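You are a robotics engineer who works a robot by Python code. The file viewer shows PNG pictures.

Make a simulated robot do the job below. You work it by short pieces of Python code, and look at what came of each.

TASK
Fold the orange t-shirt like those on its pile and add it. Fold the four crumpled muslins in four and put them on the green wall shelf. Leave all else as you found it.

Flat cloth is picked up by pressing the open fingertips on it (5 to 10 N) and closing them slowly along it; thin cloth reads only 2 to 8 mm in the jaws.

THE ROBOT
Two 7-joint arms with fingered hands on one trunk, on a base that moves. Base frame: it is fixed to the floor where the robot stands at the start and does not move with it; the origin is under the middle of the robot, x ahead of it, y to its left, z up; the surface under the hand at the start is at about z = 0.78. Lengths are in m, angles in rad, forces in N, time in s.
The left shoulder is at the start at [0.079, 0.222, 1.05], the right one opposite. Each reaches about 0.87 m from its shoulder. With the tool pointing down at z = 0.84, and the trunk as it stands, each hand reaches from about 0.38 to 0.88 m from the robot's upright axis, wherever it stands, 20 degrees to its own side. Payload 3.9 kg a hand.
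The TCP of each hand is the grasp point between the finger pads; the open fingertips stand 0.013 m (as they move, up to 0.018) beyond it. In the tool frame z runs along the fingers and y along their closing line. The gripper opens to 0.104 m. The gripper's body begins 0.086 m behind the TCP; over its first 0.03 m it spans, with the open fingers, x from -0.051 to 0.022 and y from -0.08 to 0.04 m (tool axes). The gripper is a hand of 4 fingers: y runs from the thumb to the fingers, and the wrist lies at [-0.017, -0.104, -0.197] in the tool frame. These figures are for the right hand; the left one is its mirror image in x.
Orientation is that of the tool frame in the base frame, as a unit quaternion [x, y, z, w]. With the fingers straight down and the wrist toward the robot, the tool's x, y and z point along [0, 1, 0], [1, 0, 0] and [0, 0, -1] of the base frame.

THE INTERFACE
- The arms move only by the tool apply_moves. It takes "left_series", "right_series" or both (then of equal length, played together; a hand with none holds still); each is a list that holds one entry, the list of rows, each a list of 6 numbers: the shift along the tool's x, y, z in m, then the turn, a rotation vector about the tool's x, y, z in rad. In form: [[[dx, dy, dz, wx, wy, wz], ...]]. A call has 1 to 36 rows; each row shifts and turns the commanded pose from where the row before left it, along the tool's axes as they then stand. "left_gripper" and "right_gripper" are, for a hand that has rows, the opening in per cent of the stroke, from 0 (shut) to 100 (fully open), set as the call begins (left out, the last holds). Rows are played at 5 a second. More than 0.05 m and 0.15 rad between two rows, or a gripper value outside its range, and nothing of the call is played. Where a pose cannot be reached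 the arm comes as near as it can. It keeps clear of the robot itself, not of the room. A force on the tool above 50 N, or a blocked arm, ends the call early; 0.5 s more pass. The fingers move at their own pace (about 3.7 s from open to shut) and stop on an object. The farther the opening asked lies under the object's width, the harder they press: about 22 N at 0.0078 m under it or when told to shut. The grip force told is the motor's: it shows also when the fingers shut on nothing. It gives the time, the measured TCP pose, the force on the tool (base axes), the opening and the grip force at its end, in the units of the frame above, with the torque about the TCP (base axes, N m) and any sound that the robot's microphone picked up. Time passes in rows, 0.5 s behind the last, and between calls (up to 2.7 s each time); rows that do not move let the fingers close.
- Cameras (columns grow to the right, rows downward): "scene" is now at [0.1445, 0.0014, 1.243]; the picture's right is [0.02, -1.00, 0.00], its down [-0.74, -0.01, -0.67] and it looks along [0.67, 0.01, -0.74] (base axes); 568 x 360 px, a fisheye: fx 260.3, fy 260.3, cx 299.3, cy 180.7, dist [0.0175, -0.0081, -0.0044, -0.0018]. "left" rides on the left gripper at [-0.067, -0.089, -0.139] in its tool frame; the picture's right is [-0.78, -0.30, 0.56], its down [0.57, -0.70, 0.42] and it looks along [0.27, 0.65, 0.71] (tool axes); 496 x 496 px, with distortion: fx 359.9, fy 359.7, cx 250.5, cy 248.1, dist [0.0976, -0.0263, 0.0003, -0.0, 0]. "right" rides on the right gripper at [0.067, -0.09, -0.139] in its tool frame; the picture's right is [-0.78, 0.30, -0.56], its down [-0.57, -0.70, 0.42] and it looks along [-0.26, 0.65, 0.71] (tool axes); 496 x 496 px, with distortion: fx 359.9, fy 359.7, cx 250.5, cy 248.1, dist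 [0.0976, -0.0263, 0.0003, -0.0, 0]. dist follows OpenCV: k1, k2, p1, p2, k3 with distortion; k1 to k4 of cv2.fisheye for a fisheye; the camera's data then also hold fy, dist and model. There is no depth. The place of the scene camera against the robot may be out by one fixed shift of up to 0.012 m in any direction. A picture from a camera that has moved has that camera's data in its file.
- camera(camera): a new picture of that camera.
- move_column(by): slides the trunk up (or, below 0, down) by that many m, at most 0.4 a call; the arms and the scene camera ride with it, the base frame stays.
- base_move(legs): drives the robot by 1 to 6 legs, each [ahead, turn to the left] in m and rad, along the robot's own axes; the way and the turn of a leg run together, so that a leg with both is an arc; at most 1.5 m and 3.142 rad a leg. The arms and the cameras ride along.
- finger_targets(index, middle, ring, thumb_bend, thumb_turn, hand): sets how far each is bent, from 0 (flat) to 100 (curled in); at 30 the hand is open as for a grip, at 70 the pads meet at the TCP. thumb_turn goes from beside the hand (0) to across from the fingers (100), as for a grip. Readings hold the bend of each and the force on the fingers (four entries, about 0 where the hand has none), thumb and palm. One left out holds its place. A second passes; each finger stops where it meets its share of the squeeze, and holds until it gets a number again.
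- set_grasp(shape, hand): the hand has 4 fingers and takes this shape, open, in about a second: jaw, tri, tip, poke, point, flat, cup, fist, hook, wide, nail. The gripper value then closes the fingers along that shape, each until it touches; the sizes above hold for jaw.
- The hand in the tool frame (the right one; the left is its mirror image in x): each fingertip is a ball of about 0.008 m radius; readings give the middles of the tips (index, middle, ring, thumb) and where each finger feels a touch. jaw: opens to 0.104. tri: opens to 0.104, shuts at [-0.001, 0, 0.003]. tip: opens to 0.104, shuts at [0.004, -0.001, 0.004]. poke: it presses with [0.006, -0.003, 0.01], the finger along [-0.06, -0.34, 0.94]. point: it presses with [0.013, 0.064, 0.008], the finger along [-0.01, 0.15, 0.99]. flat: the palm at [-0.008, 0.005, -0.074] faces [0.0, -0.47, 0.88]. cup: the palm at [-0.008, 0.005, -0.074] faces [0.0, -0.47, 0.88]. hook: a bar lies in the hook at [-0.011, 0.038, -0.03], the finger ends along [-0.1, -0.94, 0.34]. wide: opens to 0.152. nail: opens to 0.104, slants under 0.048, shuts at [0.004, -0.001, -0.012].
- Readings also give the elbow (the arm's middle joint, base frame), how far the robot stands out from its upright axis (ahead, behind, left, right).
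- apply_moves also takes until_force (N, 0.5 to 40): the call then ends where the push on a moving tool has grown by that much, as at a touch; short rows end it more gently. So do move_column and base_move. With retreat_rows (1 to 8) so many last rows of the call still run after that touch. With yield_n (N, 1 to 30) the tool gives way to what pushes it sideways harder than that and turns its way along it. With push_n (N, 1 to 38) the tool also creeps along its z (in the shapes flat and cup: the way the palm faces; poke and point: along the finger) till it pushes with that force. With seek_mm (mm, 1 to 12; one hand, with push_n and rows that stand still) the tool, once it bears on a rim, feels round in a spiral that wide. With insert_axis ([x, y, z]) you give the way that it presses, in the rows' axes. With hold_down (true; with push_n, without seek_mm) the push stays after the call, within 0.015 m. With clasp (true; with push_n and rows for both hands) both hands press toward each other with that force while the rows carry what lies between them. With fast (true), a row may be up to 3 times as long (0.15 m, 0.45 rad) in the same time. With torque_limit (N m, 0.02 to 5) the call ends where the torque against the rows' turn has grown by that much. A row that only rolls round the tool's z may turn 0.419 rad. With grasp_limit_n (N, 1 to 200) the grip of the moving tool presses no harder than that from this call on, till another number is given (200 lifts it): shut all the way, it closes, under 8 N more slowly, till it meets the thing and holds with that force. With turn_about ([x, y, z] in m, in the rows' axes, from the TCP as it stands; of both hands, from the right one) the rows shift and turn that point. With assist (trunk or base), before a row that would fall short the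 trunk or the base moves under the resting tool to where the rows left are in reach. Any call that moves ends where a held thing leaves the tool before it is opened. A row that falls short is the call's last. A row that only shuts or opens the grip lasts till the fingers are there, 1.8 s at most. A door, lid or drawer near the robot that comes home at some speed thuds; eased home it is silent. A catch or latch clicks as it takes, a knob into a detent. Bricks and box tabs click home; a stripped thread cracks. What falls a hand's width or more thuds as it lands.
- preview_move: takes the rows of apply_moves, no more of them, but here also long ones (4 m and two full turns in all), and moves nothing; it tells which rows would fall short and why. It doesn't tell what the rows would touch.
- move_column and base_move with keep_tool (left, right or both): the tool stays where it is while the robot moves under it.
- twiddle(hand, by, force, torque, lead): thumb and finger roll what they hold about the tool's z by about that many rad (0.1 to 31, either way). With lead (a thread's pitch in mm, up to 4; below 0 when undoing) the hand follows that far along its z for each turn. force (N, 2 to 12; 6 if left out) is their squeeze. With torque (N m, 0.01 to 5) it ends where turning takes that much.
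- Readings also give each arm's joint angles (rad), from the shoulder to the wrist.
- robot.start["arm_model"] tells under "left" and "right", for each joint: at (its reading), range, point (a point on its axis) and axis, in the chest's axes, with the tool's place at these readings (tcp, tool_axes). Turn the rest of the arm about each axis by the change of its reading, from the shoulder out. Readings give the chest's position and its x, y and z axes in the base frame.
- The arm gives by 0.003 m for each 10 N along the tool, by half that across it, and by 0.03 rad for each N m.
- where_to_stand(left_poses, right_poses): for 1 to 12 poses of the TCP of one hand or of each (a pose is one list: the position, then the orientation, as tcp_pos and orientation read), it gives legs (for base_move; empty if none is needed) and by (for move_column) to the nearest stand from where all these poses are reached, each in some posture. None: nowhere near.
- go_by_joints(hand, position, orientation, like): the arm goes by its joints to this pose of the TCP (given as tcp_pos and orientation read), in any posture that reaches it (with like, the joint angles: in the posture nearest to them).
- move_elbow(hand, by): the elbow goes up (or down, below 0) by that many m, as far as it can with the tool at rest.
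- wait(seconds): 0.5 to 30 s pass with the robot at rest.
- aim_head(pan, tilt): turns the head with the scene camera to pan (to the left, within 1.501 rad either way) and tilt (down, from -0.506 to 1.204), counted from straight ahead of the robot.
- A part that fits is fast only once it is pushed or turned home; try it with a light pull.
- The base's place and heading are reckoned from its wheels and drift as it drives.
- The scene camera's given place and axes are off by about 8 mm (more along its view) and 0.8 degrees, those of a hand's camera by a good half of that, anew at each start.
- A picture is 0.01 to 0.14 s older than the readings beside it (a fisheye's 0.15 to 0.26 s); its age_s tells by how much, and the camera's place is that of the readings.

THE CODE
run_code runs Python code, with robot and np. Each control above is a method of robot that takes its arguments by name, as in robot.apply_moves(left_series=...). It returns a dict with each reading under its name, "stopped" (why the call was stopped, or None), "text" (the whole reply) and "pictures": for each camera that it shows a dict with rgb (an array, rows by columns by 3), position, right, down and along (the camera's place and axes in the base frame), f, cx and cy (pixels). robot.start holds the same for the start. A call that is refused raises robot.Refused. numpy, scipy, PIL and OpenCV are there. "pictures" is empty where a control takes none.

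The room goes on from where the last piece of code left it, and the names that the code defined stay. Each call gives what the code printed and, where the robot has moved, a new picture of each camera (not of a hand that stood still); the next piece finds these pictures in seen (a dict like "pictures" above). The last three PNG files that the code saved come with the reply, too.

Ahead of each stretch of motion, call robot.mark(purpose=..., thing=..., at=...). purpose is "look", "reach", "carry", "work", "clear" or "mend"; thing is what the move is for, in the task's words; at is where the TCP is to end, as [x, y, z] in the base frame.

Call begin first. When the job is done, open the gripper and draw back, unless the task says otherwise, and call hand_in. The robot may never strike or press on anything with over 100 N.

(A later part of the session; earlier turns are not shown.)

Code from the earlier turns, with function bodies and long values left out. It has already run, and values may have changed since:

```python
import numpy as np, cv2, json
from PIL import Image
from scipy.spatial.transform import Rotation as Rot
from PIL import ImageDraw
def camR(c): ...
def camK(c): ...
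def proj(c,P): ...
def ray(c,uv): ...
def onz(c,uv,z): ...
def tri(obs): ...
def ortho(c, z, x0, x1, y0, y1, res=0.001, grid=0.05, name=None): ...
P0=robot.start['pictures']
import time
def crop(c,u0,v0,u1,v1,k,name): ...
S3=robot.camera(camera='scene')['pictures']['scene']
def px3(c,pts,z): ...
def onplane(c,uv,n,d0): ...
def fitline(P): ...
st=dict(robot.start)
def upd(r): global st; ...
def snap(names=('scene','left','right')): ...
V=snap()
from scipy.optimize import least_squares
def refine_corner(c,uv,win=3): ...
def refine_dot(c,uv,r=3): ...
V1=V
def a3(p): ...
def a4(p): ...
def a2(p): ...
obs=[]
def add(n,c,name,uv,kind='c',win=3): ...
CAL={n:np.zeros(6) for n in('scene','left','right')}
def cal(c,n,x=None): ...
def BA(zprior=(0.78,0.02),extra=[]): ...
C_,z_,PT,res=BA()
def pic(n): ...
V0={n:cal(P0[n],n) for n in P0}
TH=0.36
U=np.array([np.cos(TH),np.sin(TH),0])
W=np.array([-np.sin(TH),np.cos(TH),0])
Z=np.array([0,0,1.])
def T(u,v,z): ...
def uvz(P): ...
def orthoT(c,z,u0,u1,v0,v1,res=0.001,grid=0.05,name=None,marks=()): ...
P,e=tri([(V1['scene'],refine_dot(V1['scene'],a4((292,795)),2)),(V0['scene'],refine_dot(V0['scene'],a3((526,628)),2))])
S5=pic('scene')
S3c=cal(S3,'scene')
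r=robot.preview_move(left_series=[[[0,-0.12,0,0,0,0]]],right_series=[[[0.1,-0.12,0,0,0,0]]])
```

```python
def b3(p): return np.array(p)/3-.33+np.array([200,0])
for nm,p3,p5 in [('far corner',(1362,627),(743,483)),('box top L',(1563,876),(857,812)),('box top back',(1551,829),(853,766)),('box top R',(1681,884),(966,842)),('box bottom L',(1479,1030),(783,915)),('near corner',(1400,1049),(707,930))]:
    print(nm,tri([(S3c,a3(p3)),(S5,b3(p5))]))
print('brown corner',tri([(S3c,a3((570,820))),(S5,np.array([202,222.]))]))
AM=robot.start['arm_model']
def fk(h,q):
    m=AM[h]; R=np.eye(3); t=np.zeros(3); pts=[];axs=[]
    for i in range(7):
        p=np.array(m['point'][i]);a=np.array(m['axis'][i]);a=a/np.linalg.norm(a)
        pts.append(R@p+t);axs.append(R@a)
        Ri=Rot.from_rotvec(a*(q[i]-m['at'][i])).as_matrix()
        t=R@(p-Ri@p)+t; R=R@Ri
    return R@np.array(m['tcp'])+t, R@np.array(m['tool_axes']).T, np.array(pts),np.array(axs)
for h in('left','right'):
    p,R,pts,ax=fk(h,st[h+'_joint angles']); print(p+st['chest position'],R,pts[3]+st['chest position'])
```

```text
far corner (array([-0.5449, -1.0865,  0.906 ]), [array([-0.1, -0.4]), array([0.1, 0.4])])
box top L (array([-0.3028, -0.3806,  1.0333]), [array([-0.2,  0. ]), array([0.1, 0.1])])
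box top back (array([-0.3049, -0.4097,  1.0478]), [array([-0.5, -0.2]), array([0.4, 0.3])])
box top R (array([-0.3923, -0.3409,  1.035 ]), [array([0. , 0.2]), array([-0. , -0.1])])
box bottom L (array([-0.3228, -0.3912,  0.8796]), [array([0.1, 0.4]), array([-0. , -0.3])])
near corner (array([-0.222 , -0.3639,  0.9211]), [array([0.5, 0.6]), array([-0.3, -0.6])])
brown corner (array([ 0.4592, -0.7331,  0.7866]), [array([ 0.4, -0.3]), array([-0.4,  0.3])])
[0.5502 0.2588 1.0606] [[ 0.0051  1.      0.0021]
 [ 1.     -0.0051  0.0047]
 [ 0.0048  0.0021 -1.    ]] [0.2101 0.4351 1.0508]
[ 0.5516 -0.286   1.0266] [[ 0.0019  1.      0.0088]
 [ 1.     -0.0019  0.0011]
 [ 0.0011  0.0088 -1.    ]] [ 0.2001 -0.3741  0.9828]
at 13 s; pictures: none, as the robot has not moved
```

```python
from scipy.interpolate import PchipInterpolator
R0=np.array([[0,1,0],[1,0,0],[0,0,-1.]]).T
def p2T(p):
    p=np.asarray(p,float)
    return T(*p[:3]), Rot.from_euler('ZYX',[np.radians(p[3])+TH,-np.radians(p[4]),np.radians(p[5])]).as_matrix()@R0
def T2p(P,R):
    e=Rot.from_matrix(R@R0.T).as_euler('ZYX')
    return np.r_[uvz(P),(np.degrees(e[0]-TH)+180)%360-180,-np.degrees(e[1]),np.degrees(e[2])]
def meas(h): return np.array(st[h+'_tcp_pos'],float),Rot.from_quat(st[h+'_orientation']).as_matrix()
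def cur(h): return T2p(*meas(h))
def torows(P,R,poses):
    rows=[]
    for p in poses:
        P2,R2=p2T(p); rows.append([float(x) for x in np.r_[R.T@(P2-P),Rot.from_matrix(R.T@R2).as_rotvec()]]); P,R=P2,R2
    return rows
def path(wps,speed=0.035,rspeed=0.11,n=None,ease=True):
    # wps: dict hand -> list of 6-poses (same count), start included
    K=len(next(iter(wps.values()))); seg=np.zeros(K-1)
    for h,w in wps.items():
        for i in range(K-1):
            (Pa,Ra),(Pb,Rb)=p2T(w[i]),p2T(w[i+1])
            seg[i]=max(seg[i],np.linalg.norm(Pb-Pa)/speed,Rot.from_matrix(Ra.T@Rb).magnitude()/rspeed,1e-3)
    s=np.r_[0,np.cumsum(seg)]
    f={h:PchipInterpolator(s,np.array(w,float)) for h,w in wps.items()}
    N=n or max(2,int(np.ceil(s[-1]))+(2 if ease else 0))
    while True:
        w=np.ones(N)
        if ease and N>=4: w[0]=w[-1]=0.35; w[1]=w[-2]=0.75
        t=np.cumsum(w)/w.sum()*s[-1]
        out={h:f[h](t) for h in f}
        ok=True
        for h in f:
            r=np.array(torows(*p2T(wps[h][0]),out[h]))
            if np.linalg.norm(r[:,:3],axis=1).max()>0.049 or np.linalg.norm(r[:,3:],axis=1).max()>0.147: ok=False
        if ok: return out
        N+=1
def mkrows(L=None,R=None,hold=0,**k):
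    w={}
    if L is not None: w['left']=[cur('left')]+[np.array(x,float) for x in L]
    if R is not None: w['right']=[cur('right')]+[np.array(x,float) for x in R]
    out=path(w,**k)
    return {h+'_series':[torows(*meas(h),out[h])+[[0.]*6]*hold] for h in out},out
def prev(L=None,R=None,**k):
    a,out=mkrows(L,R,**k); r=robot.preview_move(**a)
    t=[l for l in r['text'].split('\n') if 'fingertips' not in l]; print(len(next(iter(a.values()))[0]),'rows:',t); return out
def show():
    for h in('left','right'):
        print(h,np.round(cur(h),4),'F',st[h+'_ft_force'],'open',st[h+'_opening'],'grip',st[h+'_gripper_force'],'ff',st[h+'_finger forces'],'elb',np.round(uvz(st[h+'_elbow']),3),'q',st[h+'_joint angles'])
    print('clock',st['clock'],'chest',st['chest position'],'base',st['robot x, y, heading'])
def go(L=None,R=None,lg=None,rg=None,speed=0.035,rspeed=0.11,n=None,hold=0,ease=True,check=True,**kw):
    a,out=mkrows(L,R,hold=hold,speed=speed,rspeed=rspeed,n=n,ease=ease)
    if check:
        t=robot.preview_move(**a)['text']
        if 'fall short' in t: raise Exception(t)
    if lg is not None: a['left_gripper']=lg
    if rg is not None: a['right_gripper']=rg
    r=upd(robot.apply_moves(**a,**kw)); return r
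def loc2p(x,y,z,yaw=0,pitch=0,roll=0):
    bx,by,bh=st['robot x, y, heading']
    P=np.array([bx+x*np.cos(bh)-y*np.sin(bh),by+x*np.sin(bh)+y*np.cos(bh),z])
    return np.r_[uvz(P),yaw+np.degrees(bh-TH),pitch,roll]
L=loc2p(0.48,0.15,0.96);R=loc2p(0.48,-0.175,0.96)
prev([L],[R])
robot.mark(purpose='reach',thing='orange t-shirt',at=list(p2T(L)[0]))
t0=time.time()
r=go([L],[R],lg=45,rg=45); print(time.time()-t0); show(); print(L,R); print(st['left_fingertips'],st['right_fingertips'],st['stands out'],r['pictures'].keys())
```

```text
7 rows: ['every row is in reach']
0.8358228206634521
left [  0.4977  -0.0328   0.9599 -20.7886  -0.0002   0.1621] F [0.0, 0.0, 0.2] open 0.045 grip 0.0 ff [0.1, 0.0, 0.1, 0.1, 0.1, 0.0] elb [0.315 0.32  1.002] q [0.316, 0.787, -0.592, 2.423, 0.349, -1.677, 0.993]
right [  0.3818  -0.3366   0.9603 -20.9509   0.1616   0.1625] F [0.4, -0.2, 0.1] open 0.0447 grip 0.1 ff [0.0, 0.0, 0.0, 0.1, 0.0, 0.0] elb [ 0.008 -0.377  0.945] q [0.14, 0.499, -0.377, 2.409, 0.194, -1.744, 0.656]
clock 15.3 chest [0.0002, 0.0001, 1.1974] base [-0.003, -0.0031, -0.004]
[  0.4981  -0.0326   0.96   -20.8557   0.       0.    ] [  0.3823  -0.3363   0.96   -20.8557   0.       0.    ]
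[[-0.0093, 0.0292, 0.0039], [0.011, 0.0305, 0.0037], [0.0317, 0.032, -0.0004], [0.0, -0.0294, 0.0029]] [[0.0083, 0.0305, 0.0034], [-0.0108, 0.0312, 0.0041], [-0.0317, 0.0313, 0.0013], [0.0003, -0.0297, 0.0028]] [0.54, 0.24, 0.48, 0.42] dict_keys([])
at 15 s; pictures: scene, right, left
```

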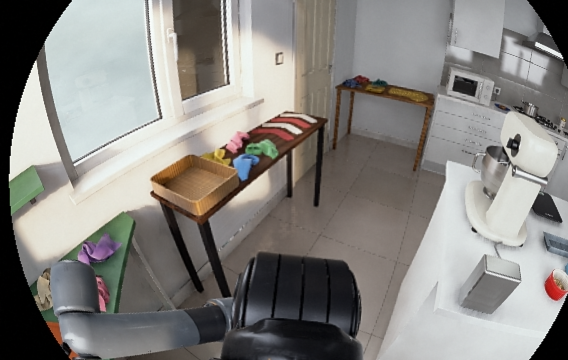

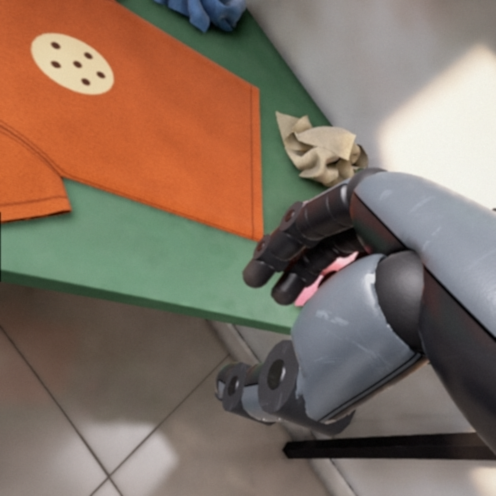

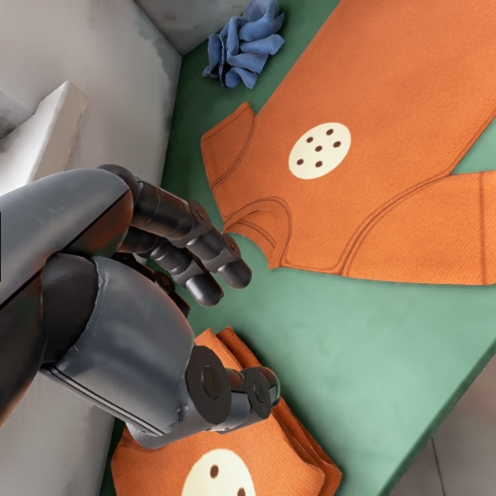

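```python
V2=snap(('left','right'))
robot.mark(purpose='reach',thing='orange t-shirt',at=list(T(0.53,-0.42,0.96)))
upd(robot.aim_head(pan=0.0,tilt=0.85))
r=upd(robot.base_move(legs=[[0.14,-1.0],[0.16,0],[0,0.95],[-0.07,0.414]]))
show(); print(uvz(np.array(st['robot x, y, heading'][:2])), st['stands out'])
V3=snap()
orthoT(V3['scene'],0.783,0.4,1.2,-0.95,0.35,0.001,0.05,'a.png',marks=[uvz(p) for p in PT.values()])
```

```text
left [ 0.5326 -0.1011  0.9604 -0.1037 -0.0653  0.0941] F [-0.1, 0.0, 0.3] open 0.0467 grip 0.2 ff [0.0, 0.1, 0.1, 0.0, 0.0, 0.0] elb [0.236 0.162 1.002] q [0.314, 0.787, -0.588, 2.423, 0.353, -1.677, 0.991]
right [ 0.5318 -0.4266  0.9602 -0.104   0.123   0.2247] F [0.2, -0.3, 0.2] open 0.0461 grip 0.1 ff [0.0, 0.0, 0.0, 0.0, 0.0, 0.0] elb [ 0.196 -0.597  0.945] q [0.14, 0.499, -0.377, 2.407, 0.194, -1.744, 0.654]
clock 25.2 chest [0.1389, -0.2119, 1.1969] base [0.1403, -0.2101, 0.362]
[ 0.0573 -0.2461] [0.54, 0.24, 0.49, 0.42]
at 25 s; pictures: scene, right, left, a.png
```

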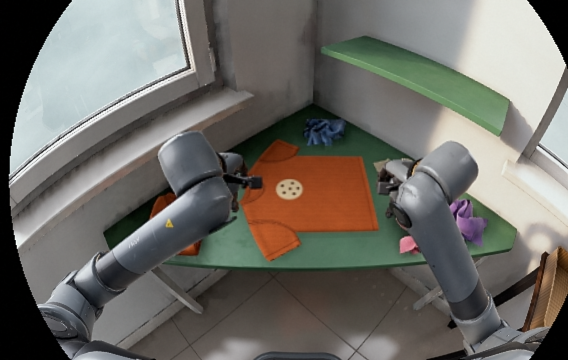

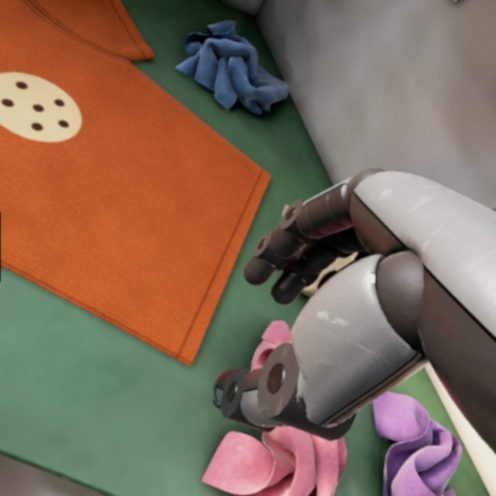

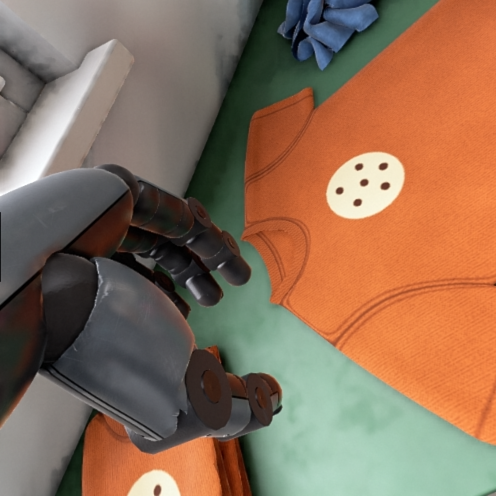

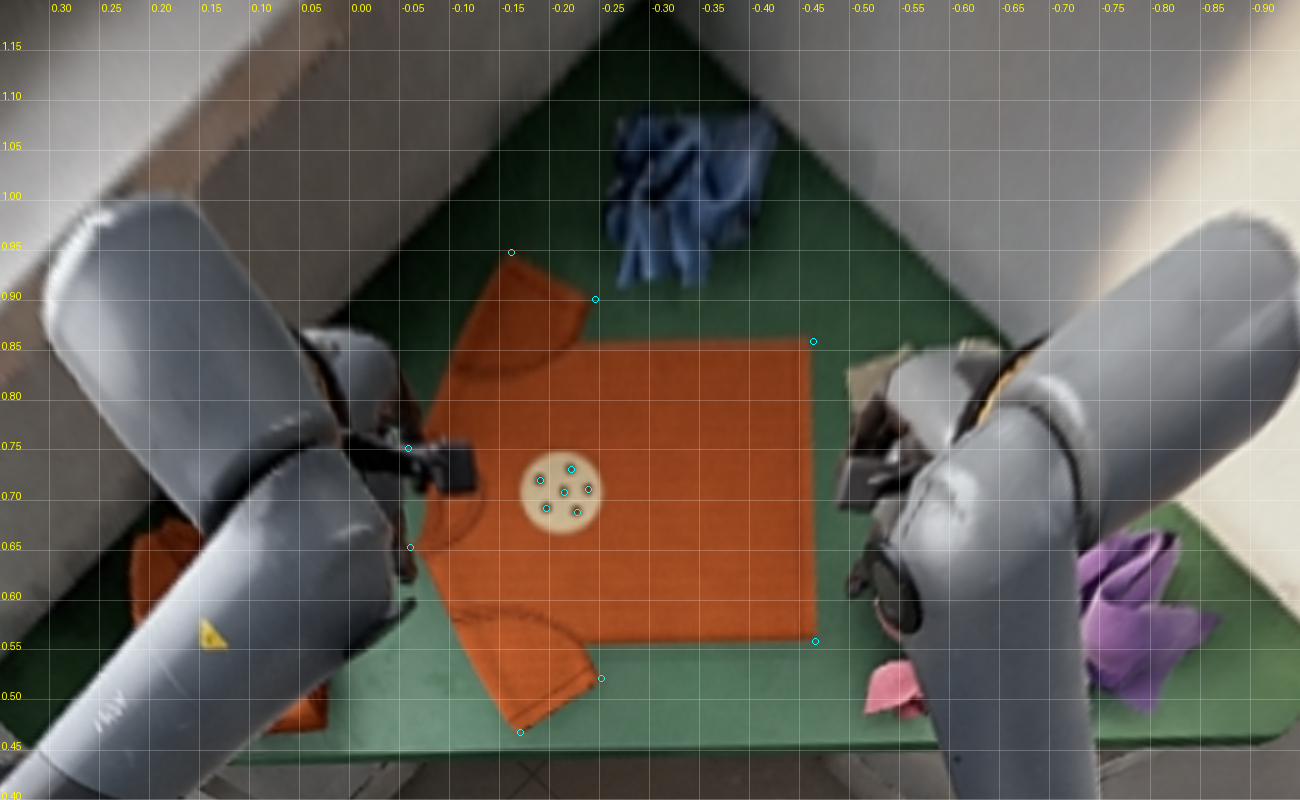

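```python
mk=[uvz(p) for p in PT.values()]
A=orthoT(V3['left'],0.783,0.43,0.98,-0.52,0.22,0.001,0.05,None,mk);B=orthoT(V3['right'],0.783,0.43,0.98,-0.72,-0.12,0.001,0.05,None,mk)
def hcat(ims,name):
    Wd=sum(i.width for i in ims);H=max(i.height for i in ims);o=Image.new('RGB',(Wd,H));x=0
    for i in ims: o.paste(i,(x,0));x+=i.width
    o.save(name)
hcat([A,B],'a.png')
def prevlong(L=None,R=None):
    a={}
    if L is not None: a['left_series']=[torows(*meas('left'),L)]
    if R is not None: a['right_series']=[torows(*meas('right'),R)]
    t=robot.preview_move(**a)['text']; print([l for l in t.split('\n') if 'fingertips' not in l])
seq=[(0.626,0.80,0),(0.60,0.90,0),(0.53,1.05,0),(0.51,1.125,0),(0.56,1.07,0),(0.65,0.98,0),(0.75,0.88,0),(0.83,0.80,0)]
prevlong([[u,-0.113,z,0,p,0] for u,z,p in seq],[[u,-0.434,z,0,p,0] for u,z,p in seq])
```

```text
['left hand would fall short: row 4 (row 4: joint 4, 6 at its end (1 is at the shoulder); short by 0.02 m and 0.0 rad; another posture of the arm reaches the last pose; with assist the robot looks for a place from which the rows are in reach)', 'right hand would fall short: row 4 (row 4: joint 4, 6 at its end (1 is at the shoulder); short by 0.039 m and 0.0 rad; another posture of the arm reaches the last pose; with assist the robot looks for a place from which the rows are in reach)']
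at 25 s; pictures: scene, a.png
```

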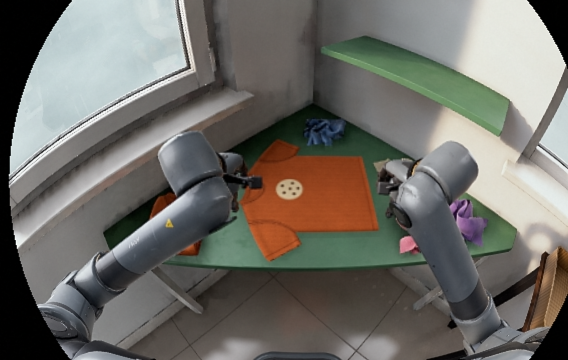

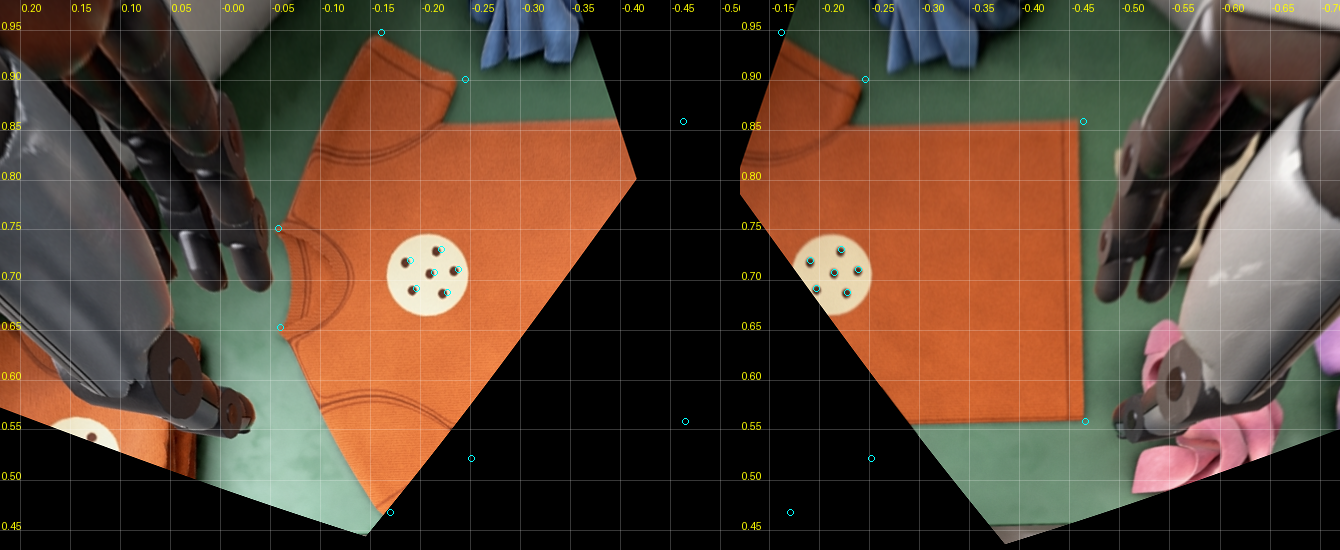

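```python
def reach_ok(h,poses):
    t=robot.preview_move(**{h+'_series':[torows(*meas(h),poses)]})['text']
    return 'fall short' not in t, t.split('\n')[0]
for dz in (0,0.06,0.1):
  for yaw in (0,25):
    for pit in (0,12,25):
        out=[]
        for h,v,sg in(('left',-0.113,-1),('right',-0.434,1)):
            best=None
            for u in (0.47,0.49,0.51,0.53,0.55,0.57,0.59):
                ok,t=reach_ok(h,[[0.626,v,0.85-dz,0,0,0],[u,v,1.115-dz,sg*yaw,pit,0]])
                if ok: best=u;break
            out.append(best)
        print(dz,yaw,pit,out)
for dz in (0,0.06,0.1):
    for pit in (0,12,25):
        print('end',dz,pit,[max([0]+[u for u in (0.76,0.78,0.8,0.82,0.84,0.86,0.88) if reach_ok(h,[[u,v,0.795-dz,0,pit,0]])[0]]) for h,v in(('left',-0.113),('right',-0.434))])
for h in('left','right'):
    P,R=meas(h); tips=P+np.array(st[h+'_fingertips'])@R.T
    I=Image.fromarray(V3[h]['rgb']).resize((1488,1488),Image.LANCZOS);d=ImageDraw.Draw(I)
    for tp in tips:
        q=(proj(V3[h],tp)+.33)*3; rr=0.008*360/np.linalg.norm(tp-V3[h]['position'])*3
        d.ellipse([q[0]-rr,q[1]-rr,q[0]+rr,q[1]+rr],outline=(0,255,255))
    globals()['I_'+h]=I.crop((450,650,1000,1350))
hcat([I_left,I_right],'a.png')
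```

```text
0 0 0 [0.53, 0.53]
0 0 12 [0.55, 0.55]
0 0 25 [0.53, 0.55]
0 25 0 [0.51, 0.51]
0 25 12 [0.53, 0.53]
0 25 25 [0.57, 0.57]
0.06 0 0 [0.53, 0.53]
0.06 0 12 [0.51, 0.53]
0.06 0 25 [0.53, 0.55]
0.06 25 0 [0.51, 0.51]
0.06 25 12 [0.53, 0.53]
0.06 25 25 [0.55, 0.55]
0.1 0 0 [0.51, 0.51]
0.1 0 12 [0.51, 0.53]
0.1 0 25 [0.53, 0.55]
0.1 25 0 [0.49, 0.51]
0.1 25 12 [0.53, 0.53]
0.1 25 25 [0.53, 0.49]
end 0 0 [0.84, 0.84]
end 0 12 [0.86, 0.88]
end 0 25 [0.88, 0.88]
end 0.06 0 [0.82, 0.82]
end 0.06 12 [0.84, 0.84]
end 0.06 25 [0.84, 0.84]
end 0.1 0 [0.8, 0.8]
end 0.1 12 [0.82, 0.82]
end 0.1 25 [0.82, 0.8]
at 25 s; pictures: scene, a.png
```

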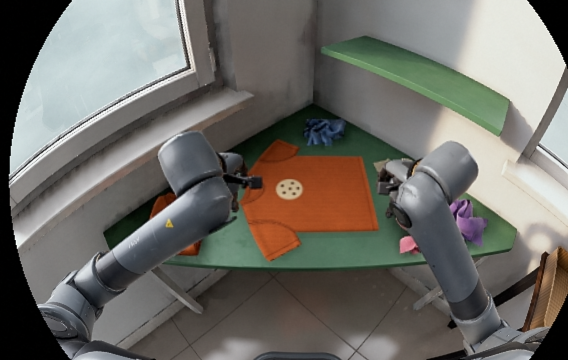

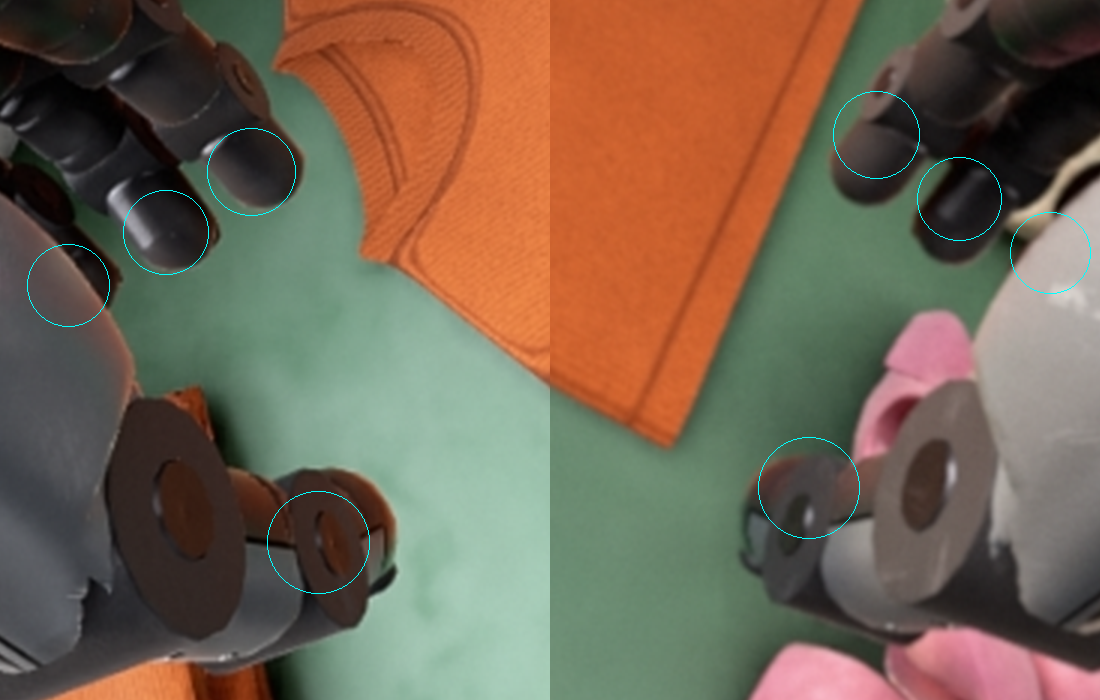

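```python
def uncal(c,n):
    x=CAL[n]; R2=camR(c); R=R2@Rot.from_rotvec(x[:3]).as_matrix().T
    d=dict(c); d['position']=c['position']-R@x[3:]; d['right'],d['down'],d['along']=R.T; return d
raw3={n:uncal(V3[n],n) for n in('scene','left','right')}; raw2={n:uncal(V2[n],n) for n in('left','right')}
obsA=[(n,c,nm,uv,0) for n,c,nm,uv in obs]
for grp,VV,raw in((0,V2,raw2),(1,V3,raw3)):
    for n in raw:
        for nm,p in PT.items():
            if nm in('cf','cn'): continue
            if n=='scene' and nm[0]=='d' and nm!='d0': continue
            uv=proj(VV[n],[p[0],p[1],0.783])
            H,Wd=VV[n]['rgb'].shape[:2]
            if not(12<uv[0]<Wd-12 and 12<uv[1]<H-12): continue
            if nm[0]=='d': q=refine_dot(VV[n],uv,2 if n=='scene' else 7)
            else: q=refine_corner(VV[n],refine_corner(VV[n],uv,3 if n=='scene' else 7),3 if n=='scene' else 4)
            print(grp,n,nm,np.round(q-uv,1),end='; ')
            if np.linalg.norm(q-uv)<9: obsA.append((n,raw[n],nm,q,grp))
extra=[]
for h,px,off in(('left',[(260,168),(178,232)],0),('right',[(868,168),(951,226)],550)):
    P,R=meas(h); tips=P+np.array(st[h+'_fingertips'])@R.T
    for i in(0,1): extra.append((h,raw3[h],tips[i],(np.array(px[i])-[off,0]+[450,650])/3-.33,1.0))
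def BA2(zprior=(0.783,0.003)):
    names=sorted(PT); views=sorted({id(o[1]) for o in obsA})
    x0=np.r_[np.zeros(18),0.783,np.zeros(3),np.concatenate([PT[n] for n in names]),np.zeros(3*len(views))]; ix={'scene':0,'left':6,'right':12}; j0=22+2*len(names)
    def f(x):
        r=[]
        for n,c,nm,uv,g in obsA:
            i=22+2*names.index(nm); P=np.array([x[i],x[i+1],x[18]])
            if g: P=Rot.from_rotvec([0,0,x[21]]).apply(P-[0.75,0,0])+[0.75+x[19],x[20],0]
            j=j0+3*views.index(id(c))
            r+=list((proj(cal(c,n,x[ix[n]:ix[n]+6]),P+x[j:j+3])-uv)/0.7)
        for n,c,P,uv,sg in extra: r+=list((proj(cal(c,n,x[ix[n]:ix[n]+6]),P)-uv)/sg)
        r+=list(x[0:3]/0.009)+list(x[3:6]/0.007)
        for i in(6,12): r+=list(x[i:i+3]/0.005)+list(x[i+3:i+6]/0.003)
        r+=list(x[19:22]/0.01)+list(x[j0:]/0.0015)
        r.append((x[18]-zprior[0])/zprior[1]); return np.array(r)
    s_=least_squares(f,x0,loss='soft_l1'); x=s_.x
    pts={nm:(Rot.from_rotvec([0,0,x[21]]).apply(np.r_[x[22+2*i:24+2*i],0]-[0.75,0,0])+[0.75+x[19],x[20],0])[:2] for i,nm in enumerate(names)}
    return {n:x[i:i+6] for n,i in ix.items()},x[18:22],pts,s_.fun,x[j0:]
C2,zz,PT2,res,vo=BA2(); print(); print(C2,zz,np.round(vo*1000,1),np.sqrt((res**2).mean()))
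CAL.update(C2)
for n in raw3: V3[n]=cal(raw3[n],n)
mk=[uvz(p) for p in PT2.values()]
print({k:np.round(uvz(v),4) for k,v in PT2.items()})
A=orthoT(V3['left'],0.783,0.43,0.98,-0.52,0.22,0.001,0.05,None,mk);B=orthoT(V3['right'],0.783,0.43,0.98,-0.72,-0.12,0.001,0.05,None,mk)
hcat([A,B],'a.png')
```

```text
0 left d0 [-1.2  1. ]; 0 left d1 [-0.9  0.9]; 0 left d2 [-1.   0.9]; 0 left d3 [-1.1  1. ]; 0 left d4 [-1.1  1.1]; 0 left d5 [-6.  -4.4]; 0 left sf1 [-0.3  0.7]; 0 left sf2 [-1.1  1.5]; 0 right d0 [1.7 3.2]; 0 right d1 [2.5 3.7]; 0 right d2 [2.3 3.2]; 0 right d3 [1.5 2.8]; 0 right d4 [1.2 2.9]; 0 right d5 [4.1 0.6]; 0 right hf [-0.4  0.9]; 0 right hn [-3.9  0. ]; 0 right sn2 [-0.6  2.6]; 1 scene d0 [-0.4 -0.4]; 1 scene hf [-1.6 -0.6]; 1 scene hn [-0.6 -1.1]; 1 scene sf1 [-2. -0.]; 1 scene sf2 [-1.2  0.1]; 1 scene sn1 [-0.4 -0. ]; 1 scene sn2 [-0.9  0.2]; 1 left d0 [-3.9  4. ]; 1 left d1 [-3.5  3.8]; 1 left d2 [-3.5  3.8]; 1 left d3 [-3.9  3.8]; 1 left d4 [-4.2  3.9]; 1 left d5 [-3.9  3.9]; 1 left sf1 [-3.3  3.4]; 1 left sf2 [-4.8  5.3]; 1 right d0 [-2.3 -0.4]; 1 right d1 [-1.7  0.1]; 1 right d3 [-2.2 -0.6]; 1 right d4 [-2.5 -0.6]; 1 right d5 [-2.3 -0.3]; 1 right hf [-3.  -3.4]; 1 right hn [-2.  -3.7]; 1 right sf2 [-5.1 -0. ]; 
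{'scene': array([ 0.0099, -0.0014, -0.0186, -0.0063,  0.0004, -0.0011]), 'left': array([-0.0038,  0.0029, -0.0036,  0.005 , -0.0066,  0.0018]), 'right': array([-0.0034, -0.0084, -0.0073, -0.0009, -0.0065, -0.0064])} [ 0.7844 -0.0026  0.0036  0.0098] [ 1.1 -0.1 -0.7 -0.5  1.2 -0.5  0.6  0.   0.3 -1.4  0.5 -0.4  0.4 -0.5  0.2  0.4 -0.1  0.6 -0.  -0.7 -0.3 -0.2  0.5 -0.6 -1.  -0.2  0.4  0.3 -0.3  1.2  0.
 -0.1  0.3] 0.9522790030901975
{'cf': array([ 0.7508, -0.0515]), 'cn': array([ 0.6512, -0.0551]), 'd0': array([ 0.7091, -0.2079]), 'd1': array([ 0.7201, -0.1834]), 'd2': array([ 0.6922, -0.1903]), 'd3': array([ 0.6893, -0.2206]), 'd4': array([ 0.7118, -0.232 ]), 'd5': array([ 0.732 , -0.2144]), 'hf': array([ 0.8655, -0.4532]), 'hn': array([ 0.5641, -0.4604]), 'sf1': array([ 0.9478, -0.152 ]), 'sf2': array([ 0.9009, -0.2349]), 'sn1': array([ 0.4674, -0.1663]), 'sn2': array([ 0.5213, -0.2457])}
at 25 s; pictures: a.png
```

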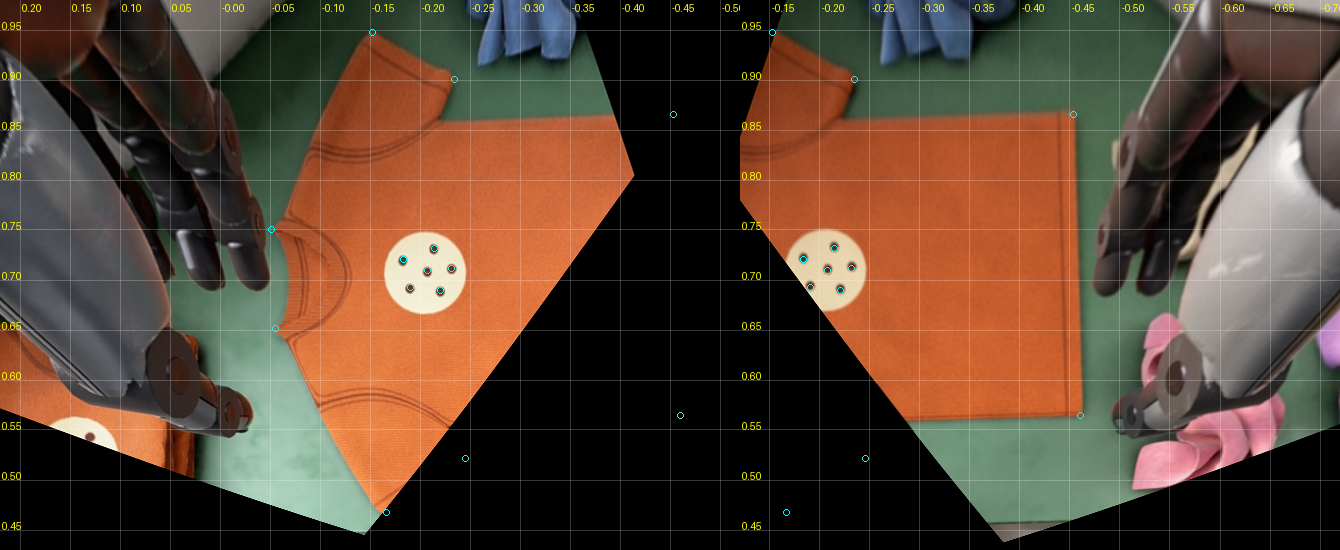

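```python
STILL=lambda n:[[[0.]*6 for _ in range(n)]]
def still(hands,n,g=None,**kw):
    a={h+'_series':STILL(n) for h in hands}
    if g is not None:
        for h in hands: a[h+'_gripper']=g
    return upd(robot.apply_moves(**a,**kw))
LR=('left','right')
robot.mark(purpose='reach',thing='orange t-shirt',at=list(T(0.624,-0.105,0.795)))
go([[0.61,-0.104,0.86,0,0,0],[0.624,-0.105,0.804,0,0,0]],[[0.617,-0.43,0.86,0,0,0],[0.632,-0.431,0.804,0,0,0]]); show()
r=still(LR,8,push_n=7); show(); print(r['text'])
```

```text
left [ 0.624  -0.1051  0.8035  0.1497 -0.1886 -0.1302] F [0.2, -0.3, 0.3] open 0.0467 grip 0.1 ff [0.0, 0.0, 0.0, 0.0, 0.0, 0.0] elb [0.247 0.128 0.98 ] q [0.351, 0.654, -0.775, 1.855, 0.19, -1.211, 0.97]
right [ 0.6321 -0.4312  0.8032  0.0556  0.0291  0.1593] F [0.2, -0.1, -0.3] open 0.0461 grip 0.1 ff [0.1, 0.1, 0.0, 0.0, 0.0, 0.0] elb [ 0.21  -0.578  0.941] q [0.185, 0.44, -0.471, 1.822, 0.119, -1.222, 0.628]
clock 27.2 chest [0.1395, -0.212, 1.1981] base [0.1403, -0.2101, 0.364]
left [ 0.6239 -0.105   0.7937  0.1499  0.4131  0.0066] F [-0.7, 0.6, 6.7] open 0.0471 grip 0.0 ff [0.0, 0.1, 0.0, 0.0, 0.0, 0.1] elb [0.245 0.126 0.978] q [0.34, 0.644, -0.785, 1.827, 0.166, -1.18, 0.977]
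right [ 0.6325 -0.4308  0.7954  0.1492  0.6017  0.1368] F [0.9, -0.7, 6.3] open 0.0472 grip 0.0 ff [0.0, 0.1, 0.0, 0.0, 0.0, 0.0] elb [ 0.208 -0.576  0.939] q [0.18, 0.435, -0.478, 1.798, 0.103, -1.19, 0.632]
clock 29.2 chest [0.1378, -0.2129, 1.1982] base [0.1403, -0.2101, 0.364]
clock: 29.2
left_tcp_pos: [0.6209, 0.1215, 0.7937]
left_orientation: [0.568, 0.823, 0.003, 0.002]
left_ft_force: [-0.7, 0.6, 6.7]
left_mean force: [-0.18, 0.28, 3.5]
left_torque: [0.06, -0.06, 0.01]
left_opening: 0.0471
left_gripper_force: 0.0
left_shape: jaw
left_bend: [52.0, 52.0, 52.0, 52.0, 100.0]
left_finger forces: [0.0, 0.1, 0.0, 0.0, 0.0, 0.1]
left_fingertips: [[-0.0096, 0.032, 0.004], [0.0109, 0.0315, 0.0037], [0.0317, 0.032, -0.0004], [-0.0003, -0.0321, 0.0031]]
left_joint angles: [0.34, 0.644, -0.785, 1.827, 0.166, -1.18, 0.977]
left_elbow: [0.185, 0.204, 0.9781]
right_tcp_pos: [0.7437, -0.1804, 0.7954]
right_orientation: [0.568, 0.823, 0.005, 0.002]
right_ft_force: [0.9, -0.7, 6.3]
right_mean force: [0.74, -0.44, 3.93]
right_torque: [-0.01, -0.08, 0.02]
right_opening: 0.0472
right_gripper_force: 0.0
right_shape: jaw
right_bend: [52.0, 52.0, 52.0, 52.0, 100.0]
right_finger forces: [0.0, 0.1, 0.0, 0.0, 0.0, 0.0]
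right_fingertips: [[0.0104, 0.031, 0.003], [-0.0108, 0.0312, 0.0041], [-0.0317, 0.0313, 0.0013], [-0.0002, -0.0322, 0.003]]
right_joint angles: [0.18, 0.435, -0.478, 1.798, 0.103, -1.19, 0.632]
right_elbow: [0.3981, -0.466, 0.9391]
left joints allow a turn about the tool's z of: [3.84, -1.745]
right joints allow a turn about the tool's z of: [2.793, -3.665]
trunk travel left (down, up): [-0.65, 0.29]
robot x, y, heading: [0.1403, -0.2101, 0.364]
stands out: [0.64, 0.24, 0.45, 0.4]
chest position: [0.1378, -0.2129, 1.1982]
chest axes: [[0.9348, 0.355, 0.0015], [-0.355, 0.9348, -0.0001], [-0.0014, -0.0005, 1.0]]
head pan, tilt: [0.0, 0.85]
at 29 s; pictures: scene, right, left
```

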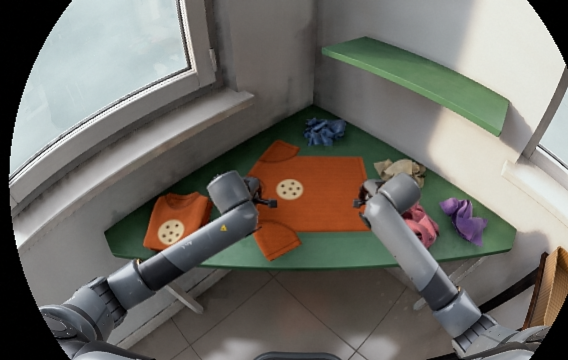

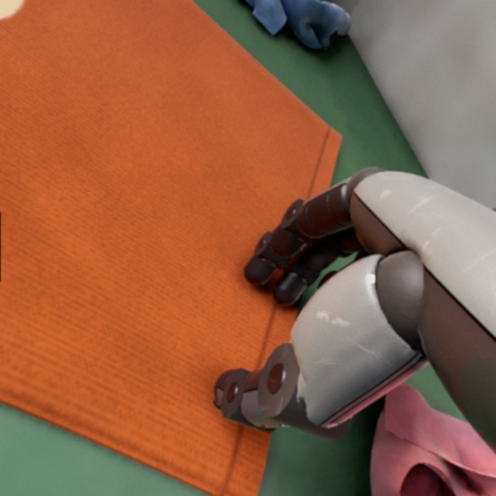

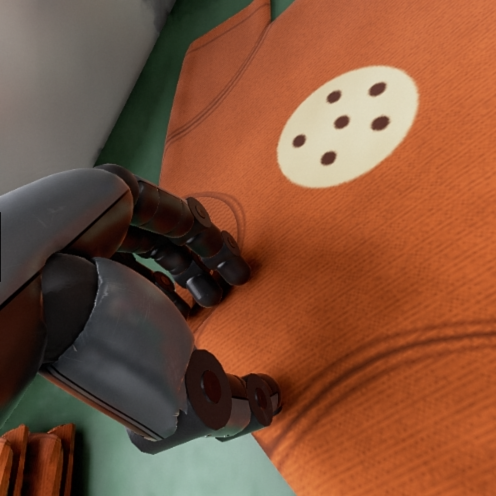

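```python
robot.mark(purpose='work',thing='orange t-shirt',at=list(T(0.624,-0.105,0.795)))
t0=time.time()
r=still(LR,11,g=0,push_n=7); show(); print(time.time()-t0,st['left_fingertips'],st['right_fingertips'])
V=snap(); hcat([Image.fromarray(V[h]['rgb'][150:480,100:400]).resize((600,660),Image.LANCZOS) for h in LR],'a.png')
```

```text
left [ 0.6241 -0.1059  0.7949  0.1501  0.3188 -0.0584] F [0.0, 0.0, 7.4] open 0.0 grip 22.3 ff [0.1, 0.1, 0.0, 0.1, 0.0, 0.0] elb [0.246 0.124 0.977] q [0.344, 0.641, -0.784, 1.827, 0.168, -1.185, 0.976]
right [ 0.6322 -0.4303  0.7962  0.0552  0.2826  0.1954] F [-0.7, 0.8, 6.6] open 0.0 grip 21.9 ff [0.1, 0.0, 0.0, 0.0, 0.0, 0.0] elb [ 0.208 -0.576  0.94 ] q [0.182, 0.435, -0.476, 1.799, 0.108, -1.196, 0.632]
clock 34.0 chest [0.1376, -0.2128, 1.1982] base [0.1403, -0.2101, 0.364]
27.69972062110901 [[-0.007, 0.0065, 0.0051], [0.0106, 0.008, 0.0051], [0.0285, -0.0002, 0.0011], [0.0002, -0.0092, 0.0039]] [[0.0071, 0.005, 0.0055], [-0.011, 0.0059, 0.0053], [-0.0294, -0.0001, -0.0004], [-0.0015, -0.012, 0.0039]]
at 34 s; pictures: scene, right, left, a.png
```

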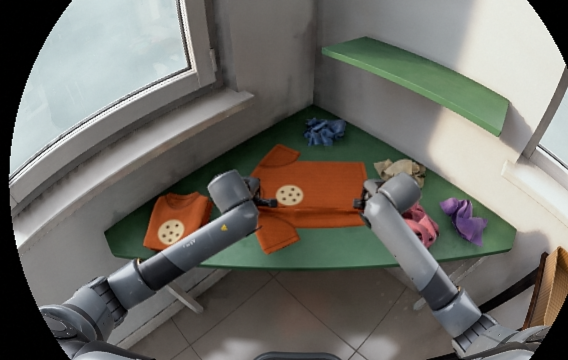

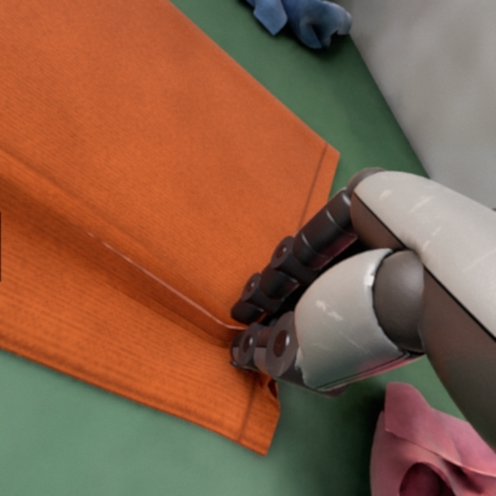

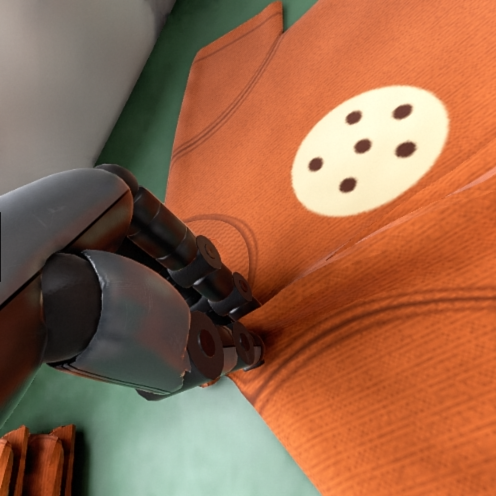

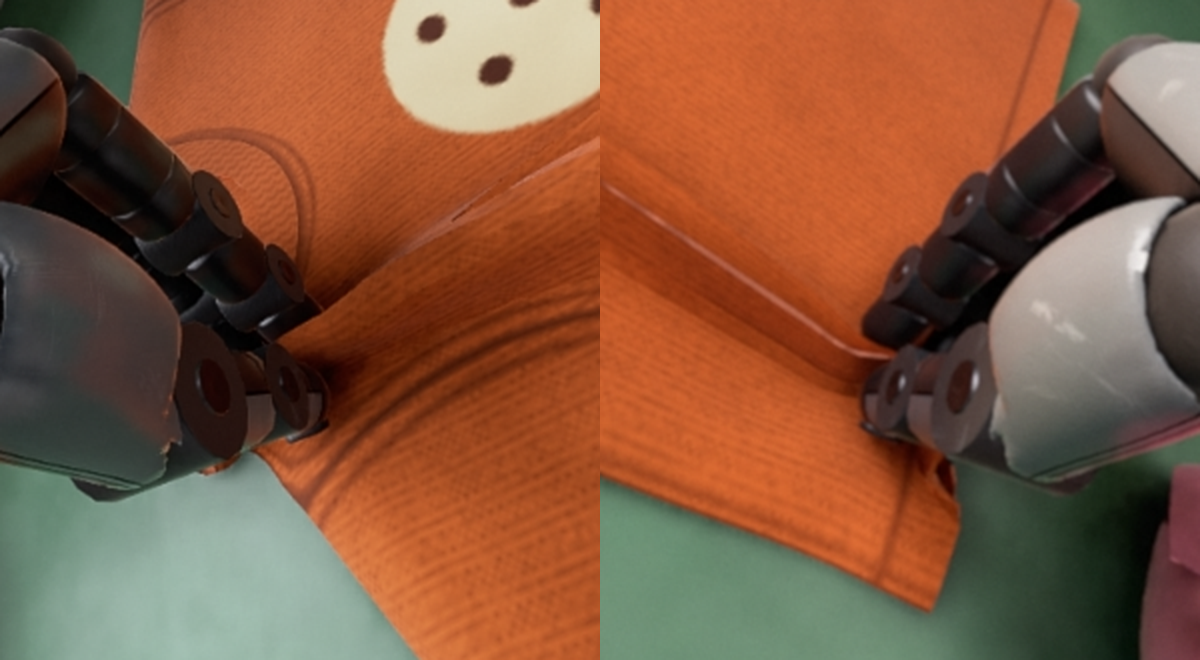

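```python
robot.mark(purpose='work',thing='orange t-shirt',at=list(T(0.51,-0.105,1.115)))
t0=time.time()
go([[0.618,-0.105,0.87,0,0,0]],[[0.624,-0.431,0.87,0,0,0]],speed=0.025); show(); print(time.time()-t0)
```

```text
left [ 0.618  -0.1047  0.8654 -0.4231 -0.5072 -0.0743] F [0.2, -0.9, 0.0] open 0.0 grip 22.4 ff [0.1, 0.0, 0.1, 0.0, 0.1, 0.0] elb [0.256 0.135 0.99 ] q [0.382, 0.684, -0.698, 1.998, 0.279, -1.367, 0.927]
right [ 0.6239 -0.4314  0.8651 -0.0105 -0.3117 -0.3552] F [0.1, 0.7, -0.5] open 0.0 grip 22.1 ff [0.0, 0.0, 0.1, 0.0, 0.0, 0.0] elb [ 0.221 -0.582  0.946] q [0.223, 0.456, -0.424, 1.967, 0.166, -1.407, 0.609]
clock 35.6 chest [0.1395, -0.212, 1.1982] base [0.1403, -0.2101, 0.364]
10.867719411849976
at 36 s; pictures: scene, right, left
```

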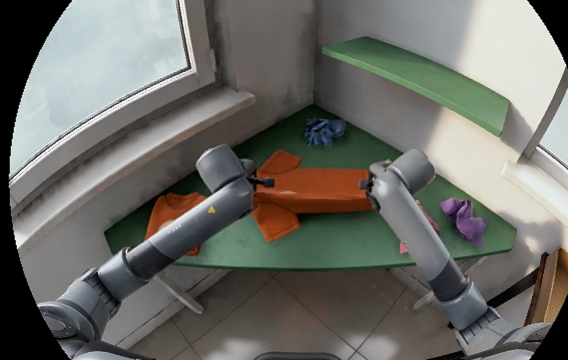

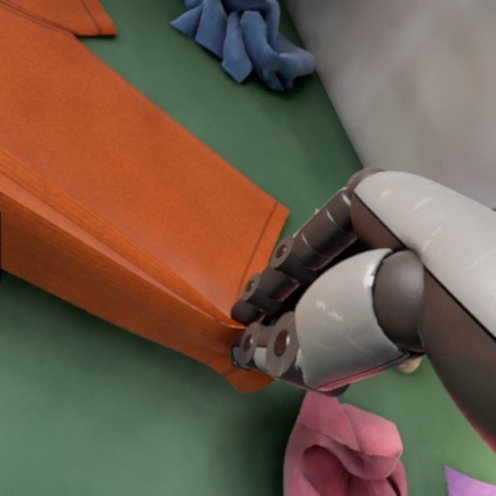

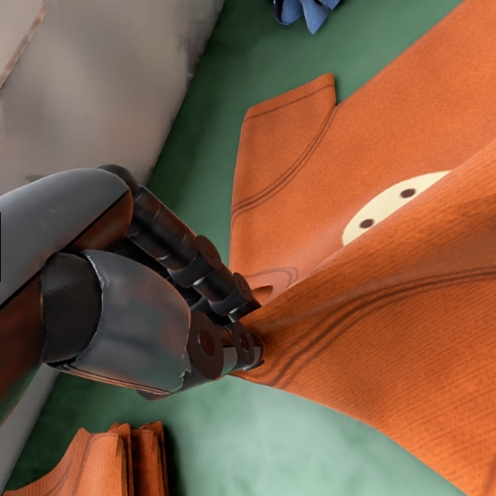

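```python
t0=time.time()
Lw=[[0.60,-0.105,0.95,-3,0,0],[0.545,-0.105,1.06,-14,0,0],[0.515,-0.105,1.12,-22,0,0]]
Rw=[[0.604,-0.431,0.95,3,0,0],[0.545,-0.431,1.06,14,0,0],[0.515,-0.431,1.12,22,0,0]]
prev(Lw,Rw)
go(Lw,Rw,speed=0.025); show(); print(time.time()-t0)
V=snap(); crop(V['scene'],130,60,470,330,3,'a.png')
```

```text
10 rows: ['every row is in reach']
left [  0.5144  -0.1055   1.1197 -21.9232   0.0783   0.244 ] F [0.6, -2.2, -0.2] open 0.0 grip 22.3 ff [0.0, 0.0, 0.0, 0.1, 0.0, 0.1] elb [0.3   0.187 1.088] q [0.641, 0.949, -0.223, 2.505, 1.094, -1.787, 0.784]
right [ 0.515  -0.4313  1.1204 21.9839 -0.3019  0.1177] F [-0.6, 1.7, -0.5] open 0.0 grip 21.8 ff [0.0, 0.0, 0.0, 0.1, 0.0, 0.0] elb [ 0.294 -0.649  1.034] q [0.524, 0.744, -0.028, 2.487, 1.011, -1.969, 0.579]
clock 39.5 chest [0.1396, -0.2118, 1.1973] base [0.1403, -0.2101, 0.364]
22.699628114700317
at 40 s; pictures: scene, right, left, a.png
```

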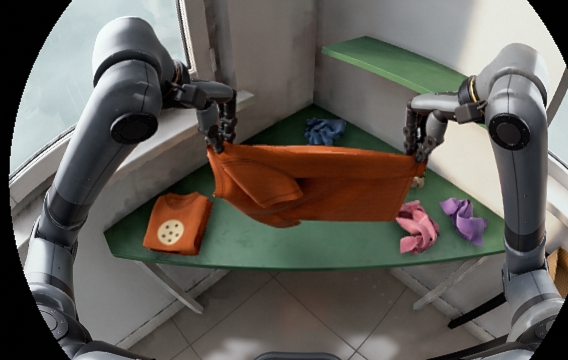

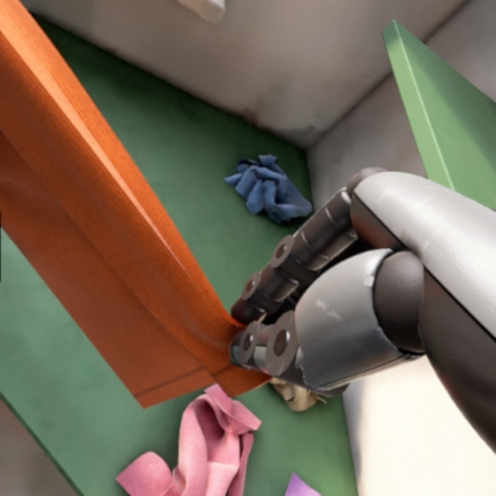

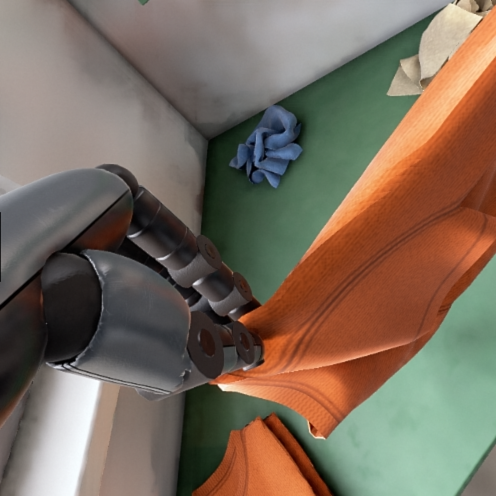

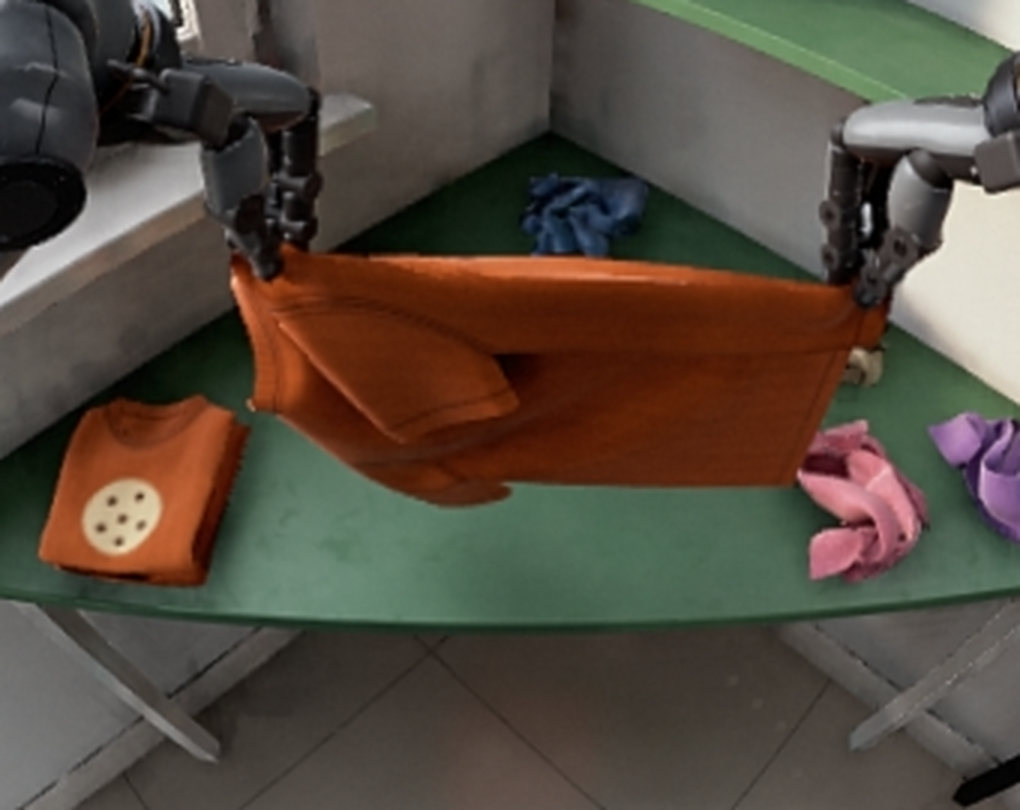

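```python
def c3(p): return np.array(p)/3-.33+np.array([130,60])
P,e=tri([(V['scene'],c3((793,485))),(V['right'],np.array([144,408.]))]); print('hem bottom',uvz(P),e)
P,e=tri([(V['scene'],c3((252,409))),(V['left'],np.array([312,435.]))]); print('collar',uvz(P),e)
for u in(0.5,0.53,0.56,0.6): print(u,uvz(onplane(V['scene'],[c3((460,505)),c3((511,492)),c3((400,440))],U,u)))
crop(V['scene'],220,180,340,245,9,'a.png'); crop(V['left'],296,150,496,450,4,'b.png')
```

```text
hem bottom [ 0.5149 -0.4577  0.906 ] [array([-0.8, -0.6]), array([-0.4,  2.8])]
collar [ 0.5021 -0.0689  1.001 ] [array([-1.1,  0.1]), array([ 1.3, -3.3])]
0.5 [[ 0.5    -0.2048  0.8962]
 [ 0.5    -0.2423  0.9159]
 [ 0.5    -0.1681  0.976 ]]
0.53 [[ 0.53   -0.2013  0.847 ]
 [ 0.53   -0.2424  0.8687]
 [ 0.53   -0.1609  0.9347]]
0.56 [[ 0.56   -0.1977  0.7978]
 [ 0.56   -0.2426  0.8215]
 [ 0.56   -0.1537  0.8935]]
0.6 [[ 0.6    -0.193   0.7323]
 [ 0.6    -0.2428  0.7585]
 [ 0.6    -0.1441  0.8385]]
at 40 s; pictures: a.png, b.png
```

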